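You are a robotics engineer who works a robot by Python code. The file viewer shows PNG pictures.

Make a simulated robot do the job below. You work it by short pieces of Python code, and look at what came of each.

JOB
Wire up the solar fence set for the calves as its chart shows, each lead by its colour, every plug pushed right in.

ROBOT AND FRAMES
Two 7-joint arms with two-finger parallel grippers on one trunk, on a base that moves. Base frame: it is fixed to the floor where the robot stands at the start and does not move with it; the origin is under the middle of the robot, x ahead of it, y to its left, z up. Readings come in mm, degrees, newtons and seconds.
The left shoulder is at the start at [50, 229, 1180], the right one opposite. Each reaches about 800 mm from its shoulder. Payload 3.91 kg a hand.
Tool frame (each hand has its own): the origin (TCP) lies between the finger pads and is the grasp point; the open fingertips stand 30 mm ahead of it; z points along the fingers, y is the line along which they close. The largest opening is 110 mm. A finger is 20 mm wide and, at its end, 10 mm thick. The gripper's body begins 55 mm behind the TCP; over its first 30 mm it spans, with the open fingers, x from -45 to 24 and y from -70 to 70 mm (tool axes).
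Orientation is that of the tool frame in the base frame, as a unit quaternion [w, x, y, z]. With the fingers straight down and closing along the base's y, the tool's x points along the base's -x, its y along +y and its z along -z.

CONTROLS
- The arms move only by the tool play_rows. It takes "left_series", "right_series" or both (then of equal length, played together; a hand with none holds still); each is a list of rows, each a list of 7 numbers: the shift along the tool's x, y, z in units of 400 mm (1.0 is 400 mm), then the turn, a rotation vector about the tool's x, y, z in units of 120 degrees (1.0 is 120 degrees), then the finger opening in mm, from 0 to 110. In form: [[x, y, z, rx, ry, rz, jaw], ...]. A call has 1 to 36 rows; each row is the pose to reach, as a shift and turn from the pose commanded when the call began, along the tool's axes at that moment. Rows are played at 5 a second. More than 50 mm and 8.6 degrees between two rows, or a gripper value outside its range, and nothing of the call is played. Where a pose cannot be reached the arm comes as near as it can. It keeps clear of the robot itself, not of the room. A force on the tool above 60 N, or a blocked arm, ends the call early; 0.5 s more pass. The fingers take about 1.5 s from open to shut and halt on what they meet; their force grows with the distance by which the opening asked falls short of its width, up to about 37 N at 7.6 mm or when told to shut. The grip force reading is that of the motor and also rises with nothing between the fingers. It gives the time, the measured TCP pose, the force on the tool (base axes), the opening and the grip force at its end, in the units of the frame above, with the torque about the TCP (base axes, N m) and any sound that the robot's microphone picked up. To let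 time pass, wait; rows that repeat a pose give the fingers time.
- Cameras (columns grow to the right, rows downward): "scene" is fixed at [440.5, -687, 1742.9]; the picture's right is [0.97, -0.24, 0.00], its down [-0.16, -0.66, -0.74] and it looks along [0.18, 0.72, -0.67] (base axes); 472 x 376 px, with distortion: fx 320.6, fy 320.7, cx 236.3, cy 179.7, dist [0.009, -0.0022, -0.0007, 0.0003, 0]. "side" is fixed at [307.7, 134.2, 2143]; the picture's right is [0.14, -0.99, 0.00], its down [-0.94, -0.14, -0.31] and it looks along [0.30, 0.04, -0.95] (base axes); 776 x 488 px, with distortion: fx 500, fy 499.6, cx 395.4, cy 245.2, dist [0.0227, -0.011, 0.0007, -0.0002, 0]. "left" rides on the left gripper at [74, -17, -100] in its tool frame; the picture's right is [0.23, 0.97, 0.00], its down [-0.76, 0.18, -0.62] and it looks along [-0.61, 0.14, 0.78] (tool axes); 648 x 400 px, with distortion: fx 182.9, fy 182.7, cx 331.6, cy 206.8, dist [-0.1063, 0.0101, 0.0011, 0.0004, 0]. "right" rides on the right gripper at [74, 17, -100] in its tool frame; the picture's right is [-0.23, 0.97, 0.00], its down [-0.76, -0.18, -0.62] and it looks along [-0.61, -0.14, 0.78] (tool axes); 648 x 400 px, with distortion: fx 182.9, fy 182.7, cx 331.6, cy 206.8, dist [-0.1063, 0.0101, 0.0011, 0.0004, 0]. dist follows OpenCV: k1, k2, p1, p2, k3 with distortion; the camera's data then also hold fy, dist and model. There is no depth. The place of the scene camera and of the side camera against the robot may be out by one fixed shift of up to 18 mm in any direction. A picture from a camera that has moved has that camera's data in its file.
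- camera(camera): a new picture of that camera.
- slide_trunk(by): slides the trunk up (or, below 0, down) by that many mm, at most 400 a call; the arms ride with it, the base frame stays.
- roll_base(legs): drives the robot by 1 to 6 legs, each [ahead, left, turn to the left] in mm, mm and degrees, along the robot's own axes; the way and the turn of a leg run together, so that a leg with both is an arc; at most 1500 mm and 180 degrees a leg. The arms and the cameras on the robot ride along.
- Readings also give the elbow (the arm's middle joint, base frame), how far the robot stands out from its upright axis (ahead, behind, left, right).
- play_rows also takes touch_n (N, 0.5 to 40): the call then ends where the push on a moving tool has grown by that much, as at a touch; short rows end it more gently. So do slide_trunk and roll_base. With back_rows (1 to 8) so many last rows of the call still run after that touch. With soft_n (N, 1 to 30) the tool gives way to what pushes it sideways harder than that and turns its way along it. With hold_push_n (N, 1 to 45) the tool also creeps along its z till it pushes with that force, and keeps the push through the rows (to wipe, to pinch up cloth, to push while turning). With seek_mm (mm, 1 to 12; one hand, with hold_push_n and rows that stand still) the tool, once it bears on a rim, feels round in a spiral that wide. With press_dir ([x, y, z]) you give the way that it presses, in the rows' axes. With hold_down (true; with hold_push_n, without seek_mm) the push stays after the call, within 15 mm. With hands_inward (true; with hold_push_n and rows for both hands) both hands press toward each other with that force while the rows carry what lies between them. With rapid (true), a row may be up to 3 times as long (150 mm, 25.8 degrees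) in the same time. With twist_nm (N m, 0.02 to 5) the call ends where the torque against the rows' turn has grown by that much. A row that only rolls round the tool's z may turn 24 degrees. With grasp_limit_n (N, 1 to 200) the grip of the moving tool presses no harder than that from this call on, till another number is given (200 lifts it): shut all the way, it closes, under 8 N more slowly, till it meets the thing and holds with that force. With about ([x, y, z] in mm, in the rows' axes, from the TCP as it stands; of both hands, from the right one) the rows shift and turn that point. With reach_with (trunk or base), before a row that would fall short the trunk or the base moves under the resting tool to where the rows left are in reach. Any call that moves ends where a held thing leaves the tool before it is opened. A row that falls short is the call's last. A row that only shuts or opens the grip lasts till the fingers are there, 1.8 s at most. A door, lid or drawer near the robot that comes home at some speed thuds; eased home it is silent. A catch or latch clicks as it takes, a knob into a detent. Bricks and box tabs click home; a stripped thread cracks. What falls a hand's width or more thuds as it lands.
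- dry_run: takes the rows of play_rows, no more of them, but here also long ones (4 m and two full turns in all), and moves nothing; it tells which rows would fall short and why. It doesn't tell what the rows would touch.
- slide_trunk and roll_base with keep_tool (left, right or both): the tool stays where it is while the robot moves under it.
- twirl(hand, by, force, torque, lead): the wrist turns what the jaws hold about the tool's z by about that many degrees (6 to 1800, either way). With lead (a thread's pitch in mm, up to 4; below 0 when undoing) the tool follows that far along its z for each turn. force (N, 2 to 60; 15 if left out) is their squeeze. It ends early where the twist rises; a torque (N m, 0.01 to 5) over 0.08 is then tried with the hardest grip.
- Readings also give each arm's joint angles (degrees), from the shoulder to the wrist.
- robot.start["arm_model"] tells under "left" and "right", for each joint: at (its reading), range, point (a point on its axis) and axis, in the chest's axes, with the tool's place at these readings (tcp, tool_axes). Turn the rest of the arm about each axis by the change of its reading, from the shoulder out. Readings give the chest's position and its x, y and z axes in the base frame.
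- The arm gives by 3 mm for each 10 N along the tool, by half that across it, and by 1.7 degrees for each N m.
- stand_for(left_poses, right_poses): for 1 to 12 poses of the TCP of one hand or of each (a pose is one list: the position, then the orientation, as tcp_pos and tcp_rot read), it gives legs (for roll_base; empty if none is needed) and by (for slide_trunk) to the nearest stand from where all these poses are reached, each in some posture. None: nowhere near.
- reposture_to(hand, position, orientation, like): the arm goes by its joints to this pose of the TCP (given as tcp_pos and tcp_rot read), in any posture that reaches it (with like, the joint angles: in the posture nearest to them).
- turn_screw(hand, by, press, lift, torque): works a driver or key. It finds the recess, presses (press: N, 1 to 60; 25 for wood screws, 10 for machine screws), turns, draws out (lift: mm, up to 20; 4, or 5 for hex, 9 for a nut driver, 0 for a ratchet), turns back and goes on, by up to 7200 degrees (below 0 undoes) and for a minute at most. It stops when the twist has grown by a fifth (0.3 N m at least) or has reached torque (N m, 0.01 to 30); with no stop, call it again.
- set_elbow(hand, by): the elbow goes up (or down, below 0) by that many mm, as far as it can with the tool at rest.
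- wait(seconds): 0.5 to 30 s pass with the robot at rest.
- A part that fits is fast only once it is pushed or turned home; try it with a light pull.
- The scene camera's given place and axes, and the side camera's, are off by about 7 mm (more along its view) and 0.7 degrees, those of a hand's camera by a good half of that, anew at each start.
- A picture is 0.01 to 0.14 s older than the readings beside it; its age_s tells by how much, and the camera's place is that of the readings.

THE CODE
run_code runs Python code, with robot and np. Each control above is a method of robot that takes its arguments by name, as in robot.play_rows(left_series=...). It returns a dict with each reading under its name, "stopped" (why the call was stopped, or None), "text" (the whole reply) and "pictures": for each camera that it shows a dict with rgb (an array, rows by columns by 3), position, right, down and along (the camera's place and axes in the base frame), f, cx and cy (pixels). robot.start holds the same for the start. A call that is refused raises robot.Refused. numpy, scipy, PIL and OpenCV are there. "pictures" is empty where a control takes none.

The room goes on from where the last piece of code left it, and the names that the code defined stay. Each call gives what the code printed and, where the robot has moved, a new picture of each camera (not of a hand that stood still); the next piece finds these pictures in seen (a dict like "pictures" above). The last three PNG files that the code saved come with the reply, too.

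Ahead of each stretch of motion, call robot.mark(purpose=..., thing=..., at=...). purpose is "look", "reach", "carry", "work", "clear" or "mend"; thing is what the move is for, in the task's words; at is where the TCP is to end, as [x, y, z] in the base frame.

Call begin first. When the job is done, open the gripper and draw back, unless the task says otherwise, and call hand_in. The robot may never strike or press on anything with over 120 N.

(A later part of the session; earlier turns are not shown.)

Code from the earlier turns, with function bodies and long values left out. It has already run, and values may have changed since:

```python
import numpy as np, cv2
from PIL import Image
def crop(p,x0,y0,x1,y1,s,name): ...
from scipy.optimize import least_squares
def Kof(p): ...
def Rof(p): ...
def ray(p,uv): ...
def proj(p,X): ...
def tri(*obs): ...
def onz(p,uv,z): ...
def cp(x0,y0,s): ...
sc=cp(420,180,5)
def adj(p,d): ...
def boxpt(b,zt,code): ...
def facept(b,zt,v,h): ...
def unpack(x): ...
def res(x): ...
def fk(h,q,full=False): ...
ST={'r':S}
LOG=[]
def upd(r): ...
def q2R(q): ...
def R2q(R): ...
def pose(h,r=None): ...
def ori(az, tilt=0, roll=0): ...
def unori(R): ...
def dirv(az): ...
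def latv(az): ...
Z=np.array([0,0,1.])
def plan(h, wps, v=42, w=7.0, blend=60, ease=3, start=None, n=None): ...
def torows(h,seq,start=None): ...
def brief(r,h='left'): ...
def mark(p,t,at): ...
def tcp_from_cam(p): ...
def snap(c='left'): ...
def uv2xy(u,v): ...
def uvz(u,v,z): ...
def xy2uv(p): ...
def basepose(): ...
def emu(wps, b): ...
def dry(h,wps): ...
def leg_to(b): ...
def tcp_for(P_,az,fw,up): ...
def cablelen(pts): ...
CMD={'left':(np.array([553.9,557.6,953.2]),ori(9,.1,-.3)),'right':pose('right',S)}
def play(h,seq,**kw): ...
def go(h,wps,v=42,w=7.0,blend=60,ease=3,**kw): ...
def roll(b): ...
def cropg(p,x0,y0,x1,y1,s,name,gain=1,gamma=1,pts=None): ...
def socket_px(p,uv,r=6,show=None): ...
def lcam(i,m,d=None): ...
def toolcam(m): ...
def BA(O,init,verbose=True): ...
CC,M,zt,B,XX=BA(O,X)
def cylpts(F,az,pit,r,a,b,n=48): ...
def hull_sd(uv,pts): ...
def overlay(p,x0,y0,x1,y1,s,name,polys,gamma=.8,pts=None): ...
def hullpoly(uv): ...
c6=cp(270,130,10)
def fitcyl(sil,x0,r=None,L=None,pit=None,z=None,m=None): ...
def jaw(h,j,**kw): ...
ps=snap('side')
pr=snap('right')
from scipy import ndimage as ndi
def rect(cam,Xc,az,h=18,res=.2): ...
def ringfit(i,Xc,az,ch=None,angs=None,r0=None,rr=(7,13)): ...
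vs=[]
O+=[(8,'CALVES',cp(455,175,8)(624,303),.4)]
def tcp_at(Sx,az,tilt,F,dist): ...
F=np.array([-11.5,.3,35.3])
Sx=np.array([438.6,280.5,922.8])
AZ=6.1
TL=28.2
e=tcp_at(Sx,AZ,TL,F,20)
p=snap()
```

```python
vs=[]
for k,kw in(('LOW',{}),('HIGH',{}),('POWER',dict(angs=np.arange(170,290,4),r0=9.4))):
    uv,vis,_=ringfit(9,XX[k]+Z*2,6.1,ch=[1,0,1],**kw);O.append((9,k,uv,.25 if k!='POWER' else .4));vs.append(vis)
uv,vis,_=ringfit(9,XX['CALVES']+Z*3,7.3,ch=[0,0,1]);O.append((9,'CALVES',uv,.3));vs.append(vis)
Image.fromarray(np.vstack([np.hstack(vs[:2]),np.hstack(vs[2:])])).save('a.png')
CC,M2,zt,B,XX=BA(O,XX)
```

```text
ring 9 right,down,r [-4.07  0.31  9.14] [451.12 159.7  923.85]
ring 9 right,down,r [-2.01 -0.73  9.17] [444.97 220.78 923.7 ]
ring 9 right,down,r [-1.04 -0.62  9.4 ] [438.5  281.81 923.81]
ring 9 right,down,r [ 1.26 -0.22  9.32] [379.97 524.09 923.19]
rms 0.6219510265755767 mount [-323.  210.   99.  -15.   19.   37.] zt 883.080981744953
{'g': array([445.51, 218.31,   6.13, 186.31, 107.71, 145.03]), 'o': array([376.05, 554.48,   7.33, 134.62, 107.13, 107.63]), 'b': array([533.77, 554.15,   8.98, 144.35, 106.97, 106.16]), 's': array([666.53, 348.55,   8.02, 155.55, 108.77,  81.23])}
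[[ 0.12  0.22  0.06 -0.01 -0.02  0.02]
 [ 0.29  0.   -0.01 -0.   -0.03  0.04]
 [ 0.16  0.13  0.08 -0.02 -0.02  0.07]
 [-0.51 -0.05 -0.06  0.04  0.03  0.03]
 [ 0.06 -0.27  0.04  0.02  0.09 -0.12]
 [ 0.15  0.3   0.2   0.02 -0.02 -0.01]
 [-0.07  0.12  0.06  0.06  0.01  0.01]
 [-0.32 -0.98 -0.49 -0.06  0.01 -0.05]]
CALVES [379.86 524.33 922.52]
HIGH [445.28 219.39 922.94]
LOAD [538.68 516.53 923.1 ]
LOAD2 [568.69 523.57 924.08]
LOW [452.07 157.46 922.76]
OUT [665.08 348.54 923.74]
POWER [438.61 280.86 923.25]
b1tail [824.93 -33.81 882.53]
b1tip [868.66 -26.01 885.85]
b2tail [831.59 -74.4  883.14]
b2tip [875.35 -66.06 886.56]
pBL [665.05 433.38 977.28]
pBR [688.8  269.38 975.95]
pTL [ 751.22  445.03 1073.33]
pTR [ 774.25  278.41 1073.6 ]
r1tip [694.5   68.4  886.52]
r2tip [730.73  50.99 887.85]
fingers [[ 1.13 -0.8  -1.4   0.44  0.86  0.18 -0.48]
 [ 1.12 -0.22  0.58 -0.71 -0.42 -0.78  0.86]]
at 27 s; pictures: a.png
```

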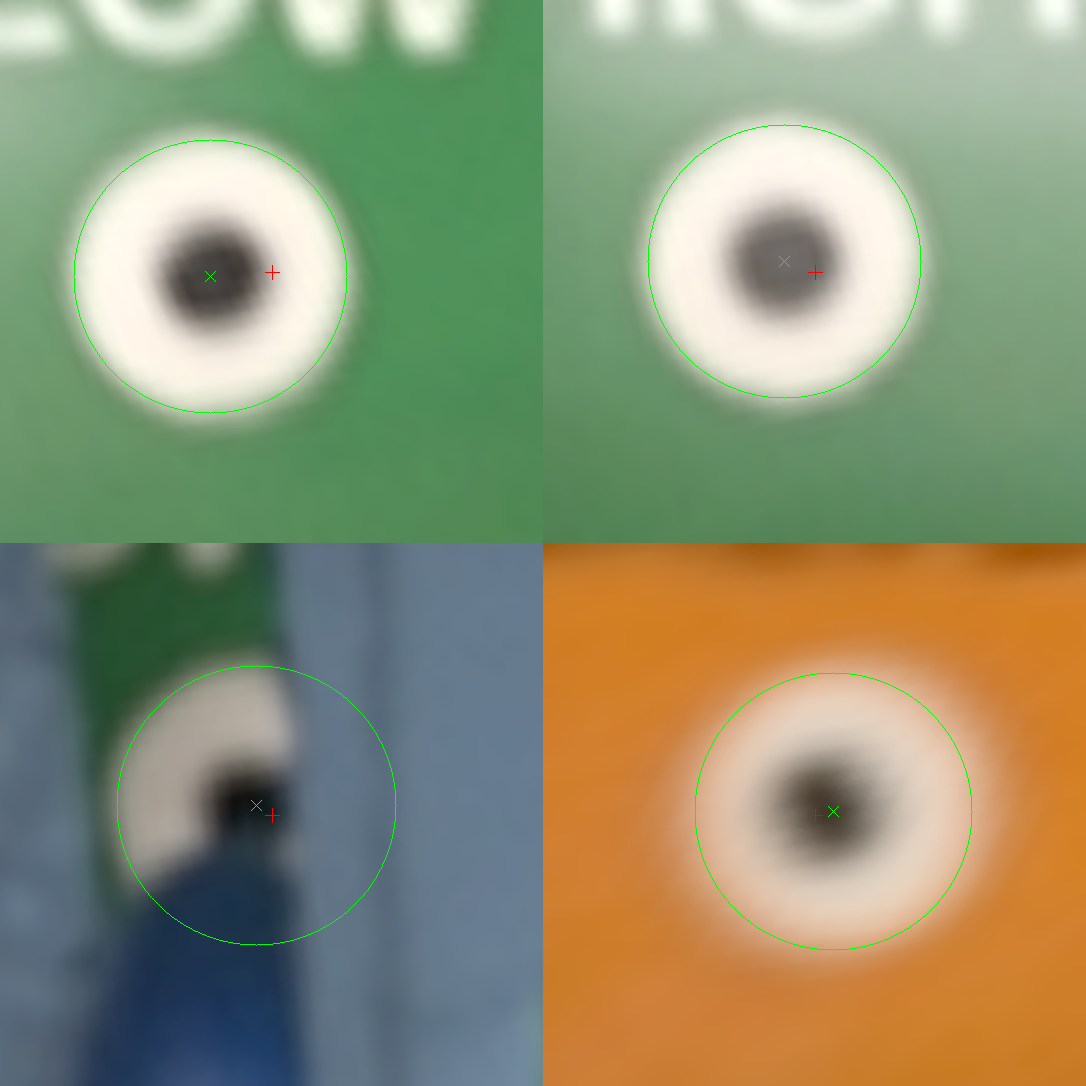

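```python
def err(i,Sx,F,az):
    T,R=LOG[i]['tcp'];d=np.array(Sx)-(T+R@F);o=np.array([d@dirv(az),d@latv(az),d[2]]);print('socket from plug front (ahead,left,up)',o);return o
def step(fw,lf,up,az,**kw):
    p,R=CMD['left'];e=unori(R)
    return go('left',[(p+fw*dirv(az)+lf*latv(az)+up*Z,tuple(e),ST['jaw']['left'])],**kw)
o=err(9,[438.5,281.8,923.8],F,AZ)
mark('work','blue lead',tcp_at(Sx,AZ,TL,F,0))
p0,R0=CMD['left'];c=p0+o[1]*latv(AZ)+o[2]*Z
seq=[(p0+(c-p0)*min(1,k/2)+dirv(AZ)*s,R0,0) for k,s in enumerate([3,6,9,11,13,15,17,19,21,23],1)]
r=play('left',seq,touch_n=7)
p=snap();o=err(len(LOG)-1,Sx,F,AZ);cropg(p,220,120,420,260,7,'a.png',gamma=.8)
```

```text
socket from plug front (ahead,left,up) [20.16  0.35 -1.36]
t 29.2 stopped: stopped in row 9 (left hand): the force on the tool changed by as much as was asked; the commanded pose now lies on the row's line, as far along as the tool got | tcp [405.8 277.4 949.8] ori [ 6.09 27.84  0.26] F [-1.7, 0.5, -0.4] T [0.01, 0.03, 0.06] gap 12.8 grip 37.1 q [112.7, 119.9, -114.1, 111.0, 81.7, -62.6, -8.2] elbow [30.5, 180.4, 1122.5]
   > left joints allow a turn about the tool's z of: [160.0, -180.0]
   > stopped in row 9 (left hand): the force on the tool changed by as much as was asked; the commanded pose now lies on the row's line, as far along as the tool got
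LOG 10 [406.24 277.99 950.26] [ 6.07 27.71  0.25]
socket from plug front (ahead,left,up) [ 5.85 -1.34 -1.55]
at 29 s; pictures: scene, left, side, a.png
```

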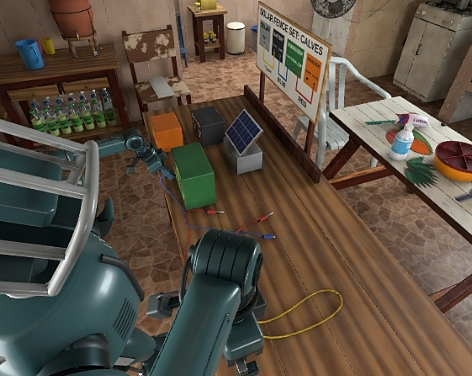

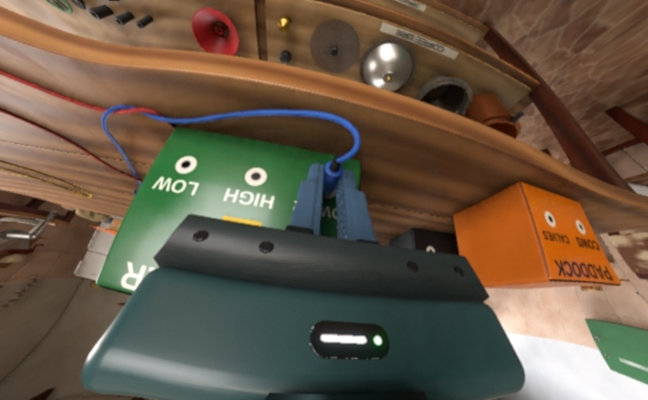

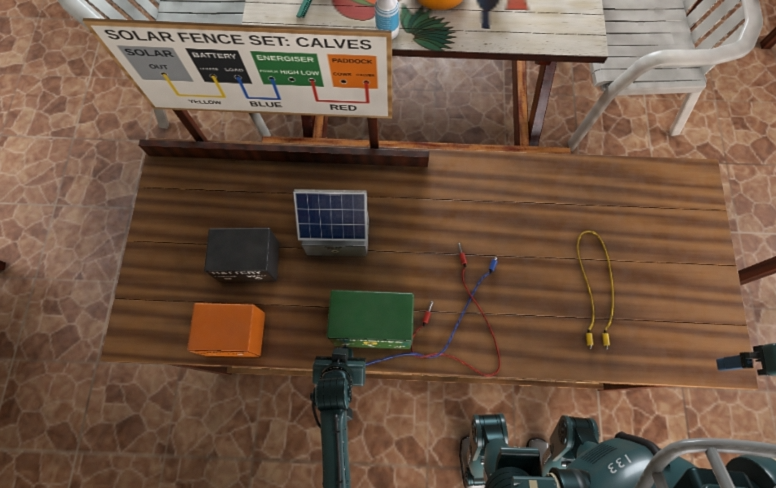

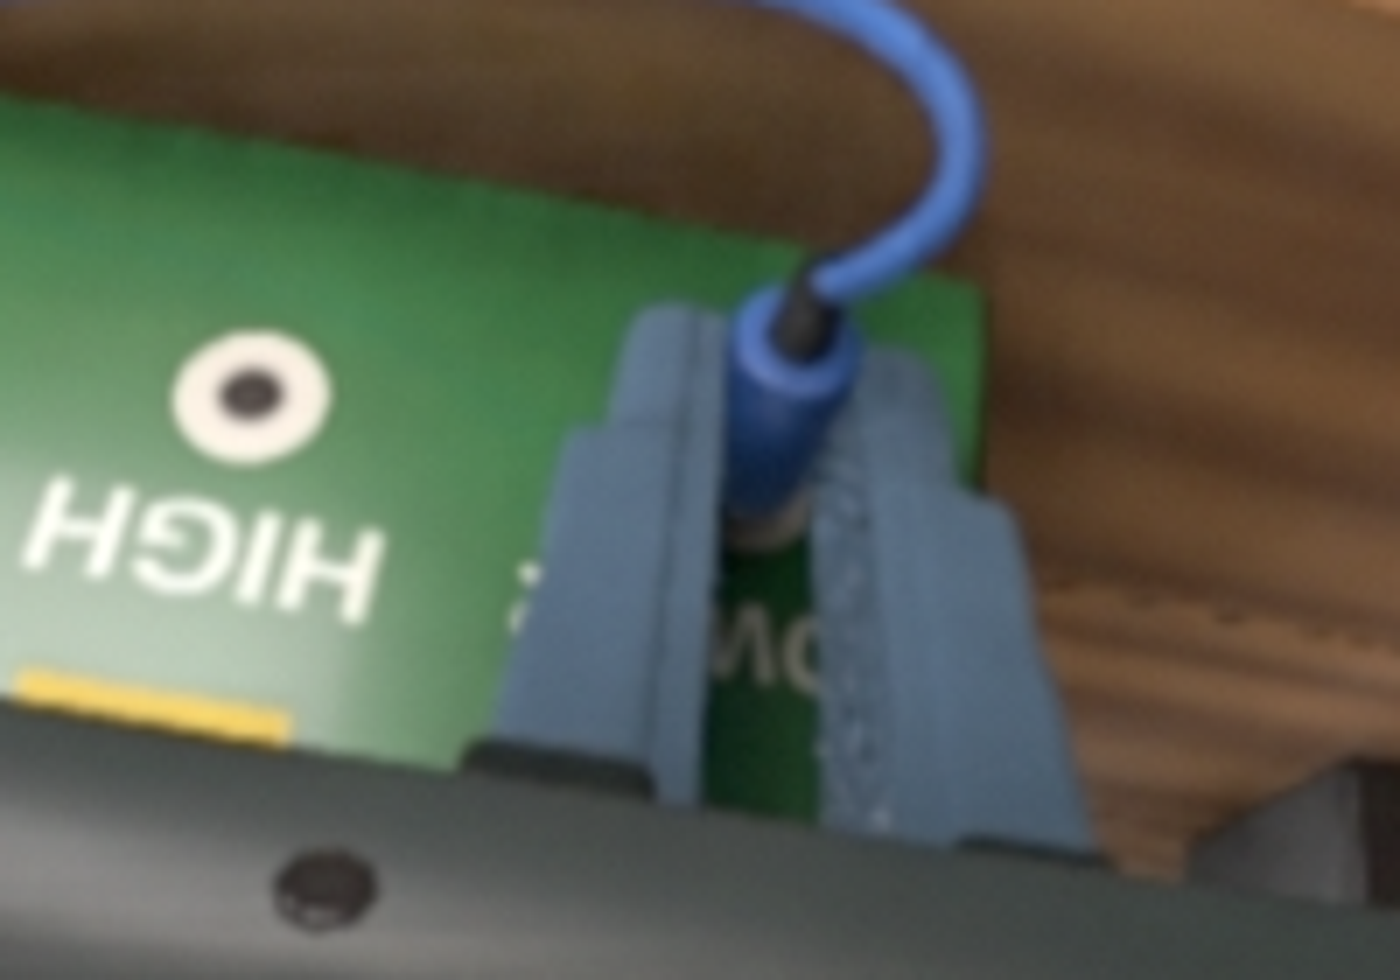

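```python
def boxshift(i,keys,az,ch):
    # shift of the reported hand pose that explains the rings seen in picture i
    obs=[];vs=[]
    for k in keys:
        uv,vis,_=ringfit(i,XX[k],az,ch=ch);obs.append(uv);vs.append(vis)
    s=least_squares(lambda d:np.r_[((proj(lcam(i,M,np.r_[d,0,0,0]),[XX[k] for k in keys])-obs)/.25).ravel(),d/1.2],np.zeros(3))
    print('pose shift',s.x,'res',s.fun[:-3]*.25);return s.x,vs
M=M2
sil7={7:[c6(*u) for u in[(545,365),(540,600),(580,628),(628,612),(680,505),(722,430),(732,385),(715,340),(580,318)]]}
for i in(9,10):
    d,vs=boxshift(i,['LOW','HIGH'],6.1,[1,0,1]);err(i,XX['POWER']-d,F,AZ)
i=10;T,R=LOG[i]['tcp'];c=lcam(i,M)
Pw,dd=cylpts(T+R@F,unori(R)[0],unori(R)[1]-28.2,6.5,0,-28.6)
t=np.linspace(0,6.283,40);ring=XX['POWER']-d+9.2*(np.outer(np.cos(t),latv(AZ))+np.outer(np.sin(t),Z))
overlay(LOG[i],305,150,365,215,16,'a.png',[hullpoly(proj(c,Pw)),proj(c,Pw[48:]),proj(c,ring)],gamma=.6)
```

```text
ring 9 right,down,r [-1.45 -0.72  9.22] [451.92 158.9  923.48]
ring 9 right,down,r [-1.16 -0.71  9.2 ] [445.16 220.54 923.65]
pose shift [-0.59 -1.01 -0.34] res [-0.02 -0.02 -0.01 -0.01]
socket from plug front (ahead,left,up) [20.87  0.35 -1.56]
ring 10 right,down,r [-0.35 -0.82  9.29] [452.03 157.8  923.58]
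ring 10 right,down,r [-0.42 -0.86  9.27] [445.24 219.8  923.8 ]
pose shift [-0.02 -0.35 -0.79] res [ 0.05  0.01 -0.05 -0.04]
socket from plug front (ahead,left,up) [ 5.95 -0.63 -0.31]
at 29 s; pictures: a.png
```

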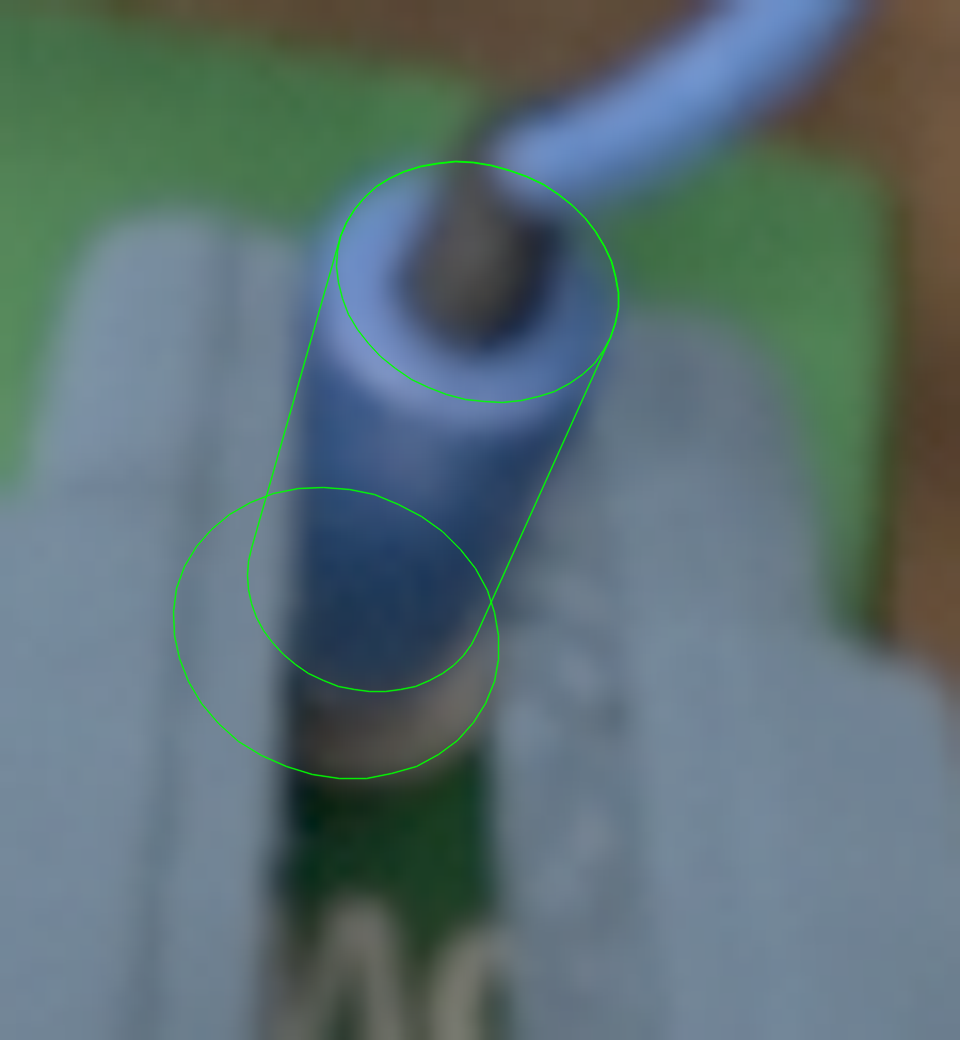

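```python
def press(az,force,seek=None,n=6):
    p,R=CMD['left'];kw=dict(hold_push_n=force,press_dir=[float(x) for x in R.T@dirv(az)])
    if seek:kw['seek_mm']=seek
    return play('left',[(p,R,0)]*n,**kw)
F=np.array([-11.8,-.2,35.0])
mark('work','blue lead',tcp_at(Sx,AZ,TL,F,0))
r=press(AZ,15,2.5)
p=snap();i=len(LOG)-1;d,vs=boxshift(i,['LOW','HIGH'],6.1,[1,0,1]);err(i,XX['POWER']-d,F,AZ)
cropg(p,220,120,420,260,7,'a.png',gamma=.8)
```

```text
t 35.1 stopped: stopped in row 6 (left hand): it sank and bears again, or is held from two sides; the commanded pose is now the measured one | tcp [413.1 278.1 951.6] ori [ 6.29 24.75 -0.21] F [-4.3, 0.6, 2.2] T [-0.02, 0.01, 0.0] gap 12.8 grip 37.1 q [111.0, 116.3, -113.2, 109.1, 82.9, -64.6, -6.4] elbow [42.5, 186.8, 1131.0]
   > left joints allow a turn about the tool's z of: [160.0, -180.0]
   > the left tool went since the first touch: [6.9, 1.2, 1.6]
   > heard: snap
   > stopped in row 6 (left hand): it sank and bears again, or is held from two sides; the commanded pose is now the measured one
LOG 11 [413.39 277.86 951.02] [ 6.15 24.61 -0.3 ]
ring 11 right,down,r [ 0.67 -0.13  9.32] [452.14 156.79 922.89]
ring 11 right,down,r [ 0.51 -0.4   9.26] [445.33 218.88 923.34]
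pose shift [ 0.11  0.49 -0.37] res [-0.    0.13  0.02 -0.14]
socket from plug front (ahead,left,up) [-0.07  0.16 -0.49]
at 35 s; pictures: scene, left, side, a.png
```

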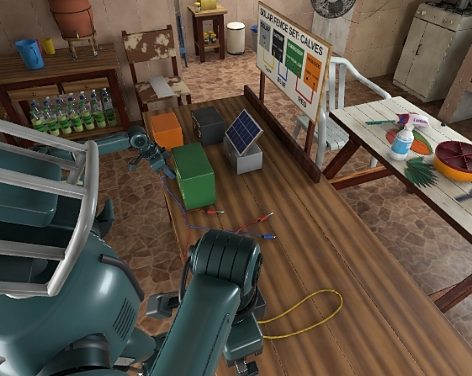

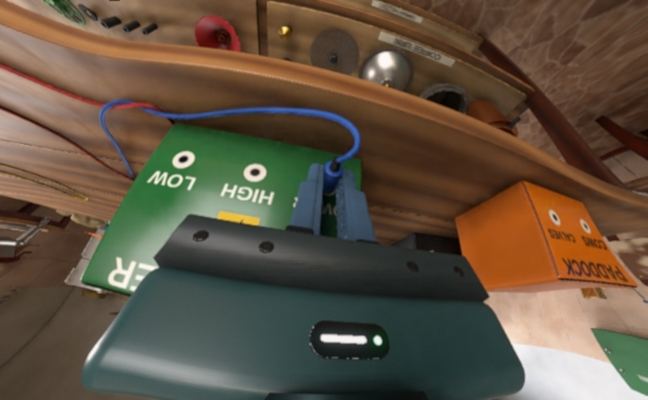

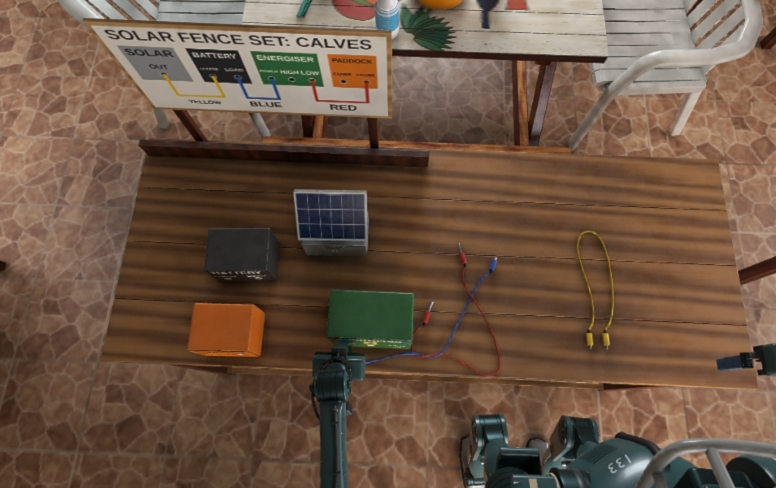

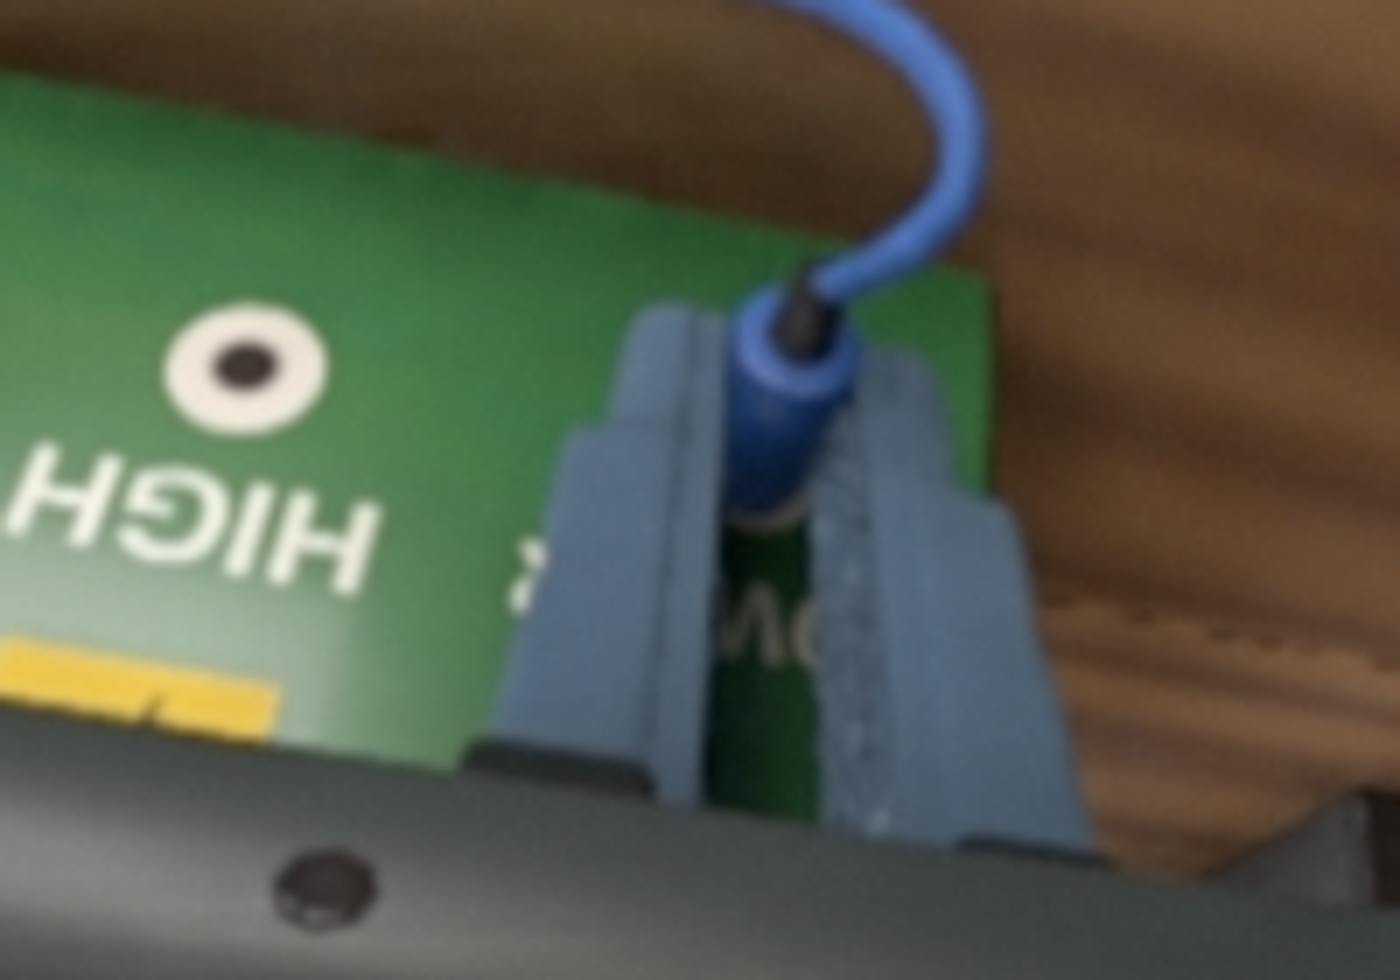

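```python
def pull(az,mm=2.0):
    p,R=CMD['left']
    r=play('left',[(p-dirv(az)*mm*k/3,R,0) for k in(1,2,3,3,3)]);print('pull N',np.array(r['left_ft_force'])@dirv(az));return r
mark('work','blue lead',CMD['left'][0]-2*dirv(AZ))
r=pull(AZ,1.8)
p=snap();i=len(LOG)-1;d,vs=boxshift(i,['LOW','HIGH'],6.1,[1,0,1]);err(i,XX['POWER']-d,F,AZ)
```

```text
t 36.1 stopped: None | tcp [412.9 278.1 951.4] ori [ 6.18 24.86 -0.19] F [1.8, 2.9, 1.3] T [0.03, -0.05, 0.06] gap 12.8 grip 36.6 q [110.9, 116.6, -113.1, 109.3, 82.9, -64.2, -6.6] elbow [43.6, 186.1, 1131.7]
   > left joints allow a turn about the tool's z of: [160.0, -180.0]
pull N 2.0979741063148447
LOG 12 [412.93 278.33 950.81] [ 6.2  24.97 -0.26]
ring 12 right,down,r [ 0.15 -0.01  9.3 ] [452.09 157.31 922.77]
ring 12 right,down,r [-0.02 -0.27  9.25] [445.28 219.41 923.21]
pose shift [ 0.13 -0.02 -0.22] res [ 0.    0.13  0.   -0.13]
socket from plug front (ahead,left,up) [ 0.2   0.1  -0.59]
at 36 s; pictures: scene, side
```

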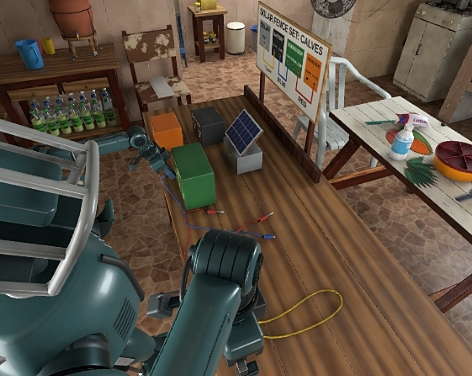

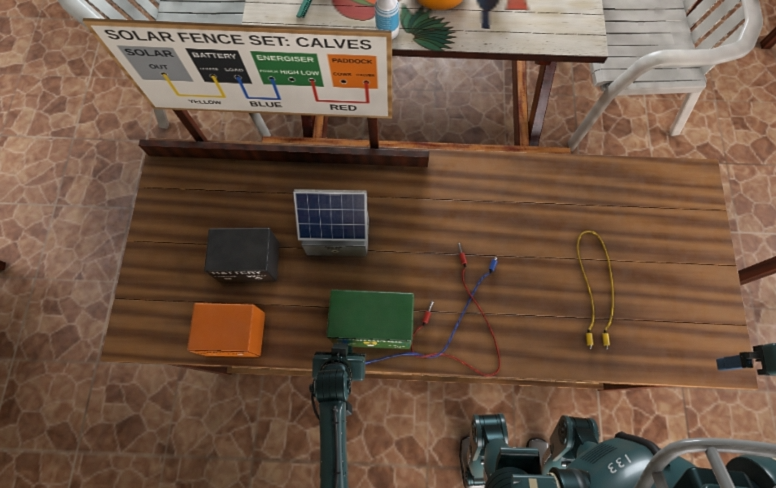

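```python
p0,R0=CMD['left']
e=p0-22*dirv(AZ)+Z*95
mark('clear','blue lead',e)
r=play('left',[(p0+.8*dirv(AZ),R0,30)])
r=go('left',[(p0-8*dirv(AZ)+Z*35,(AZ,24),30),(uvz(400,150,1090),(AZ,8),30)],v=32,blend=35)
ps=snap('side');cropg(ps,330,230,540,390,7,'a.png',gamma=.8)
p=snap();cropg(p,100,60,420,260,5,'b.png',gamma=.8)
pr=snap('right');cropg(pr,400,50,620,200,7,'c.png',gamma=.8)
```

```text
t 36.9 stopped: None | tcp [413.  278.2 951.5] ori [ 6.22 24.26 -0.52] F [-0.3, 0.0, 0.2] T [0.0, -0.01, 0.06] gap 29.7 grip 0.0 q [110.9, 116.1, -113.0, 108.9, 83.3, -64.9, -6.5] elbow [45.0, 184.5, 1131.1]
   > left joints allow a turn about the tool's z of: [160.0, -180.0]
t 38.9 stopped: None | tcp [ 382.2  193.7 1091. ] ori [6.11 7.94 0.27] F [0.7, -0.8, 1.5] T [-0.02, 0.01, 0.0] gap 29.7 grip 0.1 q [109.5, 107.8, -84.9, 121.2, 95.4, -105.7, 13.3] elbow [81.4, 207.2, 1157.4]
   > left joints allow a turn about the tool's z of: [180.0, -160.0]
LOG 13 [ 380.79  193.43 1089.33] [6.04 7.94 0.17]
at 39 s; pictures: scene, left, side, a.png, b.png, c.png
```

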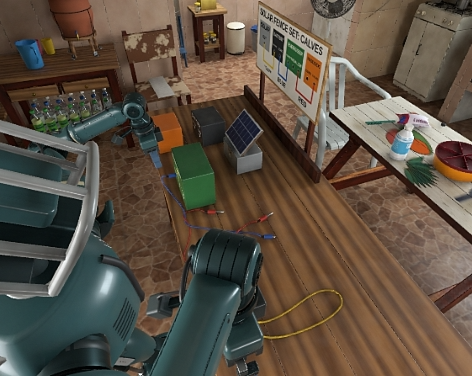

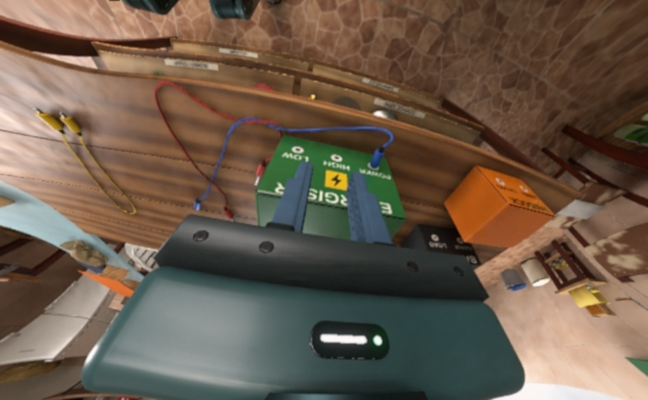

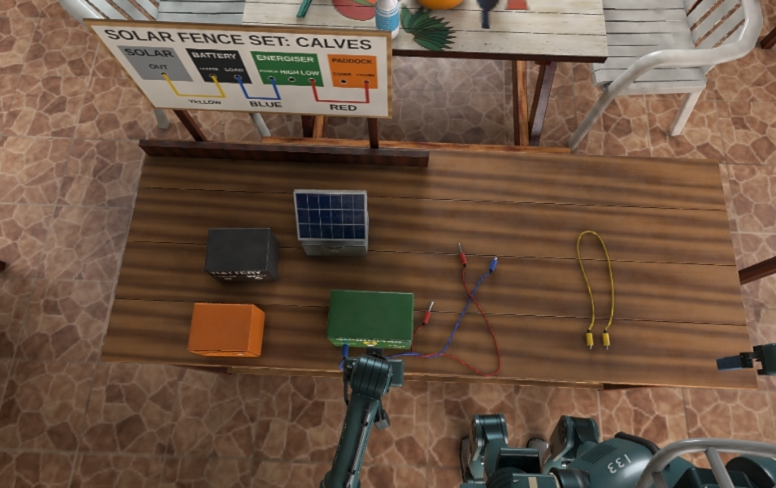

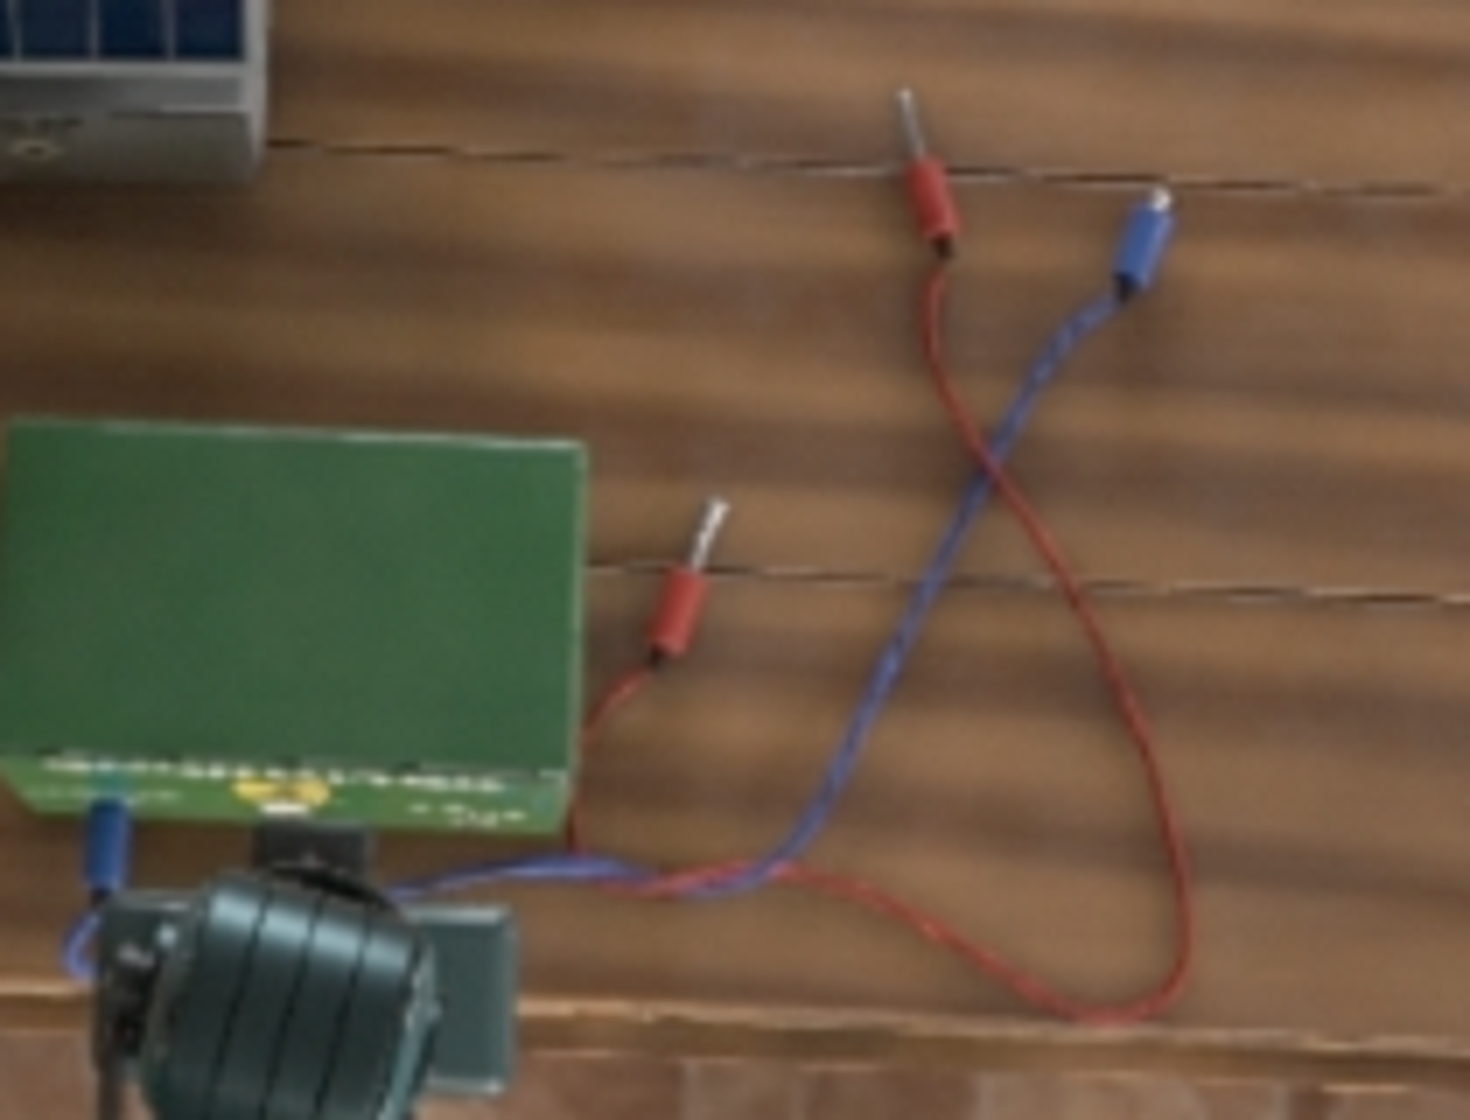

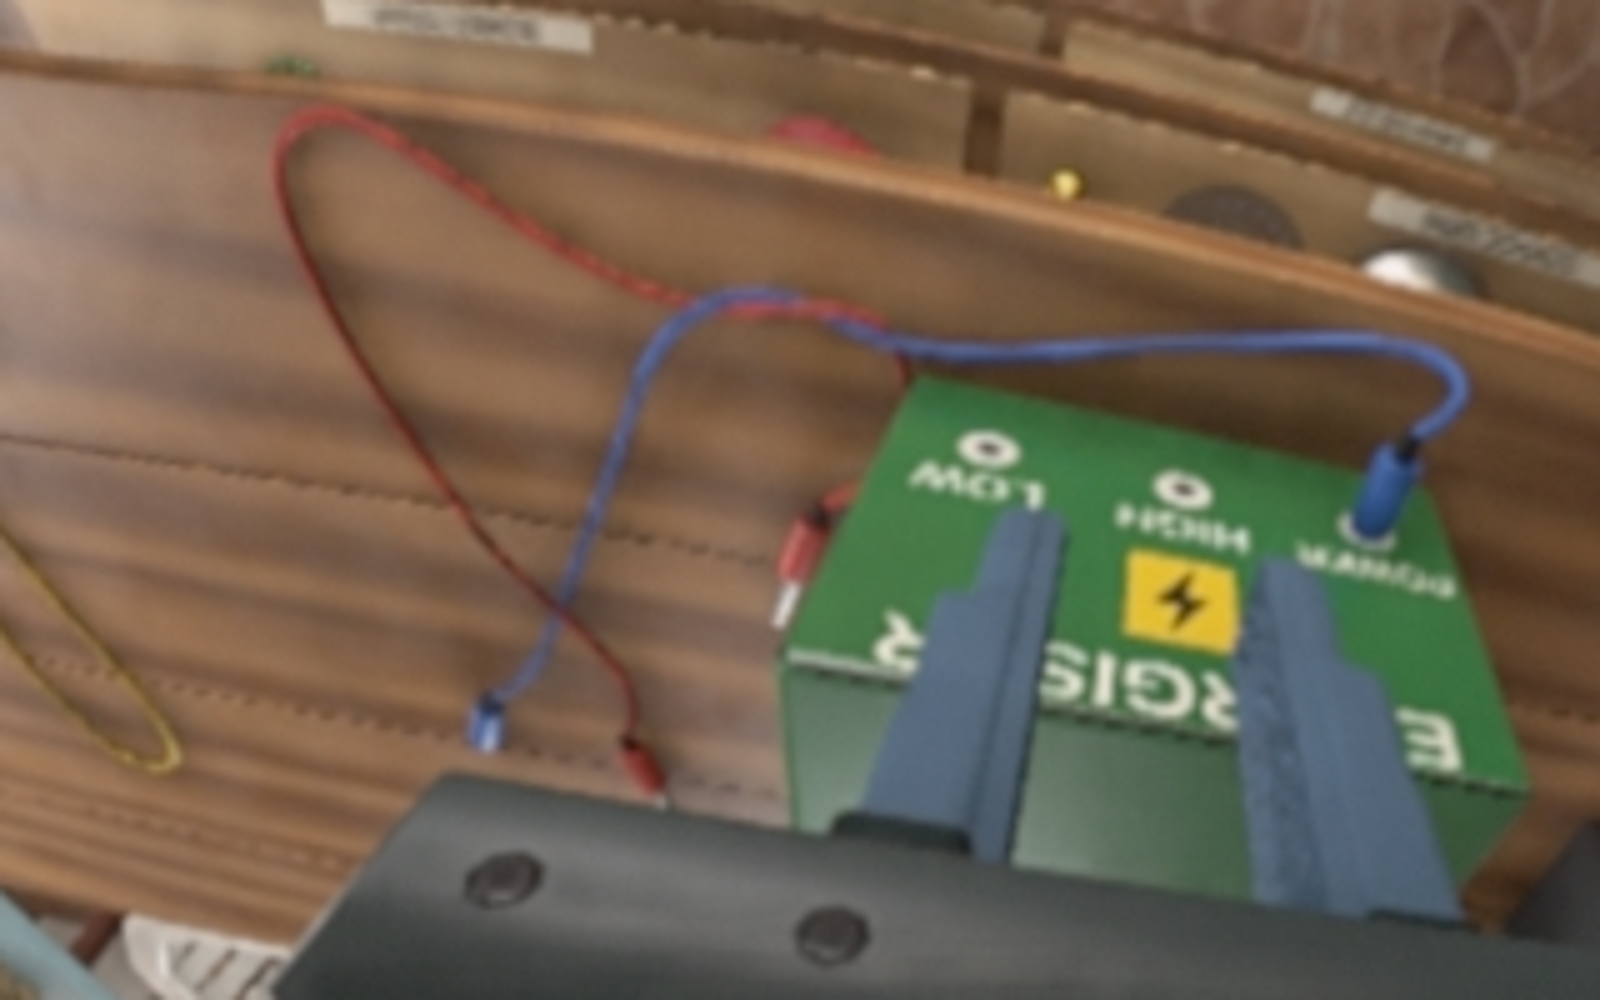

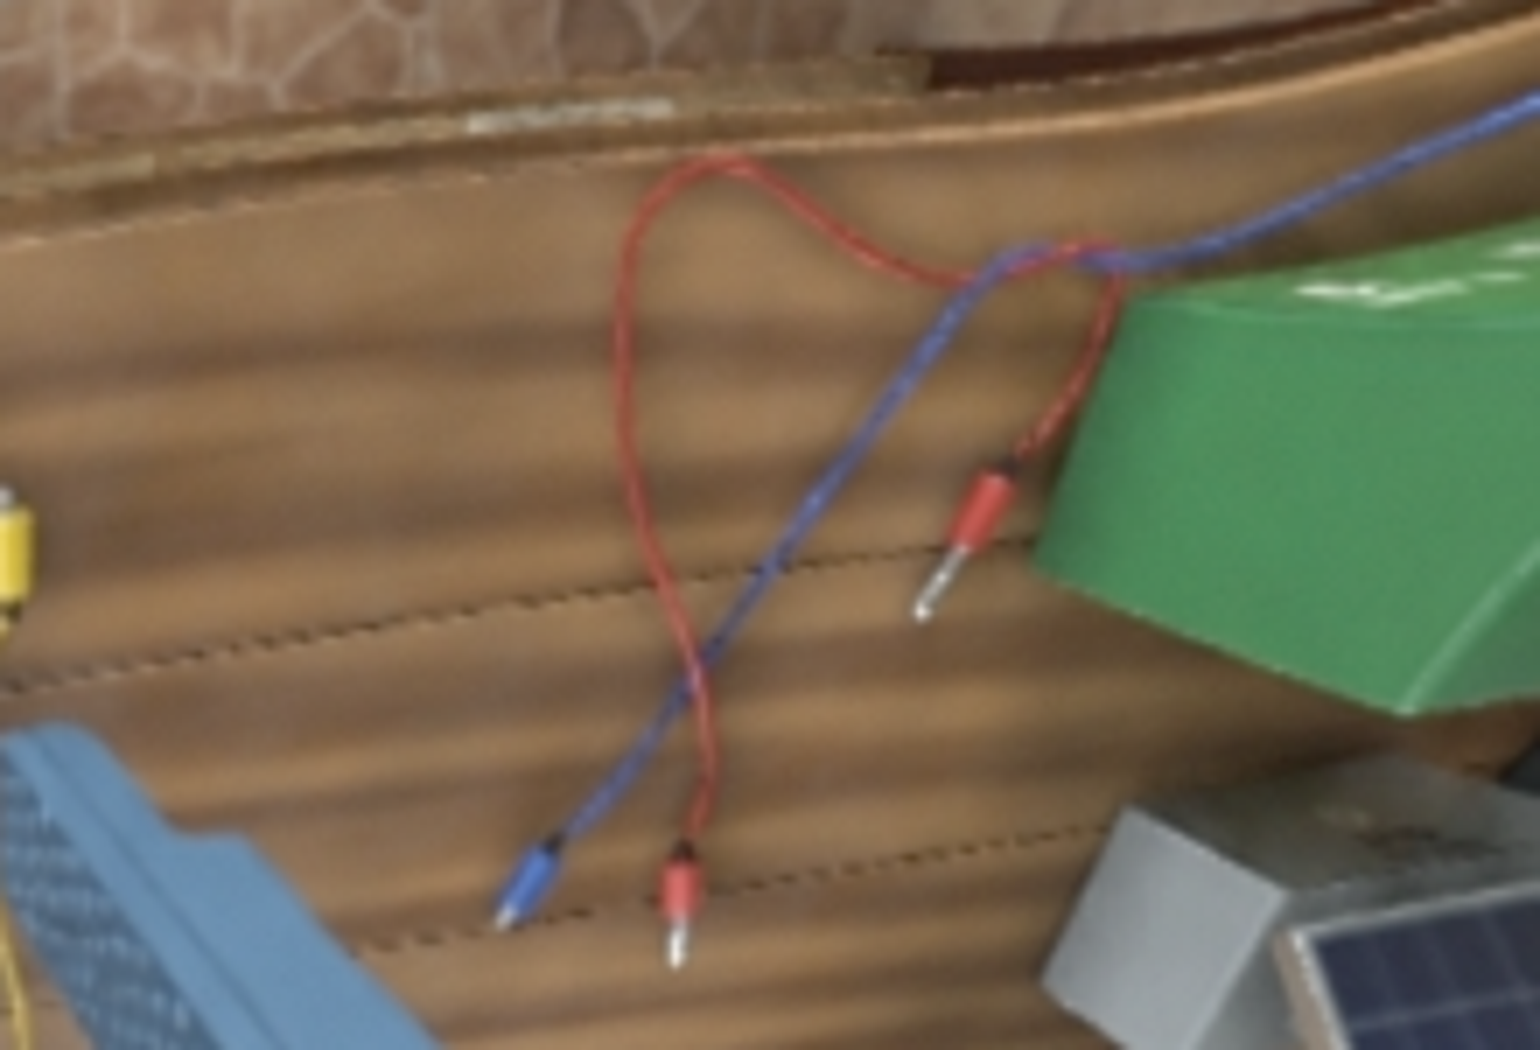

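```python
ZT=879.7
SD=CC['side'];s7=cp(330,230,7)
def suv(uv,z=ZT+2.5): q=onz(SD,uv,z);return np.r_[xy2uv(q)]
red=[(657,660),(600,715),(575,780),(572,850),(640,885),(760,865),(850,885),(940,935),(1030,995),(1100,1020),(1160,1000),(1186,950),(1186,880),(1170,800),(1120,680),(1060,570),(990,465),(940,380),(930,310),(945,255)]
q=np.array([suv(s7(*u)) for u in red]);s=np.r_[0,np.cumsum(np.linalg.norm(np.diff(q,axis=0),axis=1))]
for a,b in zip(q,s):print(a,round(b))
print('b2',suv(s7(1125,290),ZT+6.5),suv(s7(1163,192),ZT+6.5),'r2',suv(s7(905,92),ZT+8),'r1',suv(s7(720,500),ZT+8))
print('yellow',[suv(sc(*u)) for u in[(849,796),(866,630),(790,350),(850,258),(965,560)]])
print('right hand',xy2uv(pose('right')[0]),pose('right')[0],unori(pose('right')[1]))
a5=cp(100,60,5);print([xy2uv(onz(lcam(13,M),a5(*u),ZT+2.5)) for u in[(278,170),(300,260),(330,112)]])
gp=uvz(462,-168,ZT+30)
w=[(gp+Z*80,(6,0),36),(gp,(6,0),36),(uvz(500,-260,ZT+60),(0,0),0),(uvz(570,-420,ZT+150),(-20,0),0),(uvz(600,-520,ZT+250),(-30,0),0),(uvz(620,-450,ZT+50),(-30,0),0),(uvz(420,-720,1200),(-30,0),40)]
dry('right',w)
```

```text
[528.82  42.45] 0
[508.42  62.39] 29
[485.16  70.69] 53
[460.73  71.09] 78
[449.56  46.89] 104
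[458.07   4.84] 147
[452.39 -26.82] 179
[436.48 -58.29] 215
[417.34 -89.42] 251
[ 409.87 -113.55] 276
[ 417.43 -134.53] 299
[ 434.74 -144.05] 318
[ 458.73 -144.76] 342
[ 486.3  -139.92] 370
[ 528.07 -123.22] 415
[ 566.99 -102.47] 460
[604.71 -77.62] 505
[635.89 -59.58] 541
[662.39 -56.04] 568
[683.79 -61.72] 590
b2 [ 671.75 -127.57] [ 710.23 -142.58] r2 [745.42 -46.33] r1 [586.76  21.07]
yellow [array([ 508.03, -369.77]), array([ 592.13, -385.54]), array([ 740.31, -358.74]), array([ 793.19, -394.48]), array([ 630.56, -439.11])]
right hand [ 421.67 -529.27] [ 477.2 -479.8 1249.3] [ 6.77 -0.    0.  ]
[array([ 427.64, -139.38]), array([ 458.36, -141.81]), array([ 407.59, -113.66])]
right hand would fall short: row 1, 2, 3, 4, 6, 7 (row 1: joint 2 at its end (1 is at the shoulder); short by 303.0 mm and 1.0 degrees; another posture of the arm reaches the last pose; with reach_with the robot looks for a place from which the rows are in reach)
at 39 s; pictures: scene, side
```

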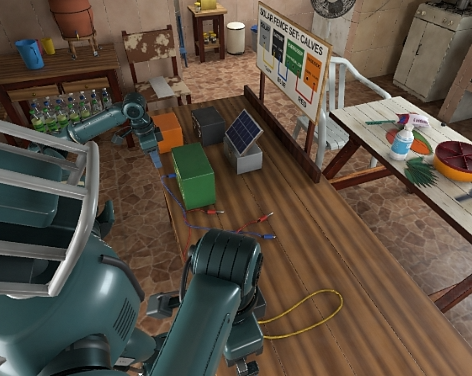

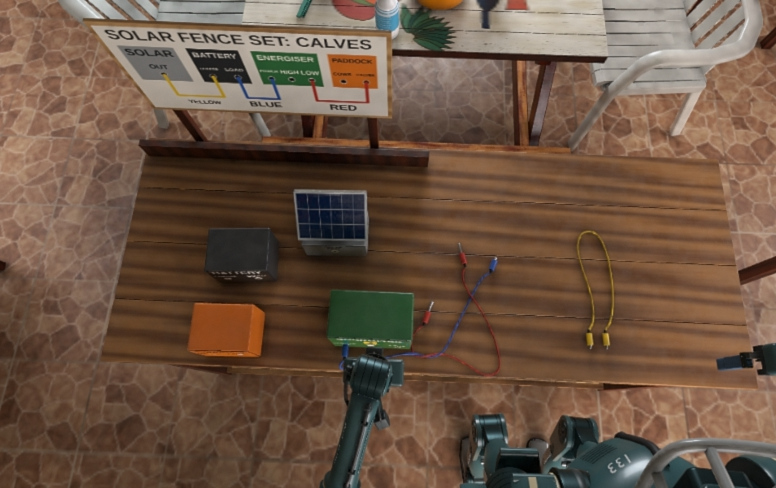

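```python
gp=uvz(452,-144,ZT+30)
w=[(uvz(450,-60,1080),(6,0),34),(gp+Z*60,(6,0),34),(gp,(6,0),34),(uvz(510,-250,ZT+70),(0,0),0),(uvz(580,-350,ZT+150),(-10,0),0),(uvz(630,-410,ZT+250),(-10,0),0),(uvz(650,-400,ZT+50),(-10,0),0)]
dry('left',w)
seq=plan('left',w[:2],start=CMD['left'],v=38)
d=robot.dry_run(left_series=torows('left',seq,CMD['left']))['text'];print(d)
if 'every row' in d:
    mark('mend','red lead',gp)
    r=play('left',seq)
    p=snap();cropg(p,220,30,480,230,5,'a.png',gamma=.8,pts=proj(lcam(len(LOG)-1,M),[uvz(452,-144,ZT+2.5)]))
```

```text
every row is in reach
every row is in reach
t 42.0 stopped: None | tcp [464.2 -93.7 968. ] ori [ 6.07 -0.    0.  ] F [0.0, 0.3, -0.3] T [-0.03, 0.01, -0.02] gap 33.5 grip 0.1 q [95.6, 55.0, -101.2, 133.5, 87.9, -83.1, 77.4] elbow [348.6, 182.0, 1195.4]
   > left joints allow a turn about the tool's z of: [250.0, -90.0]
LOG 14 [463.76 -94.57 967.76] [ 6.04 -0.19 -0.01]
at 42 s; pictures: scene, left, side, a.png
```

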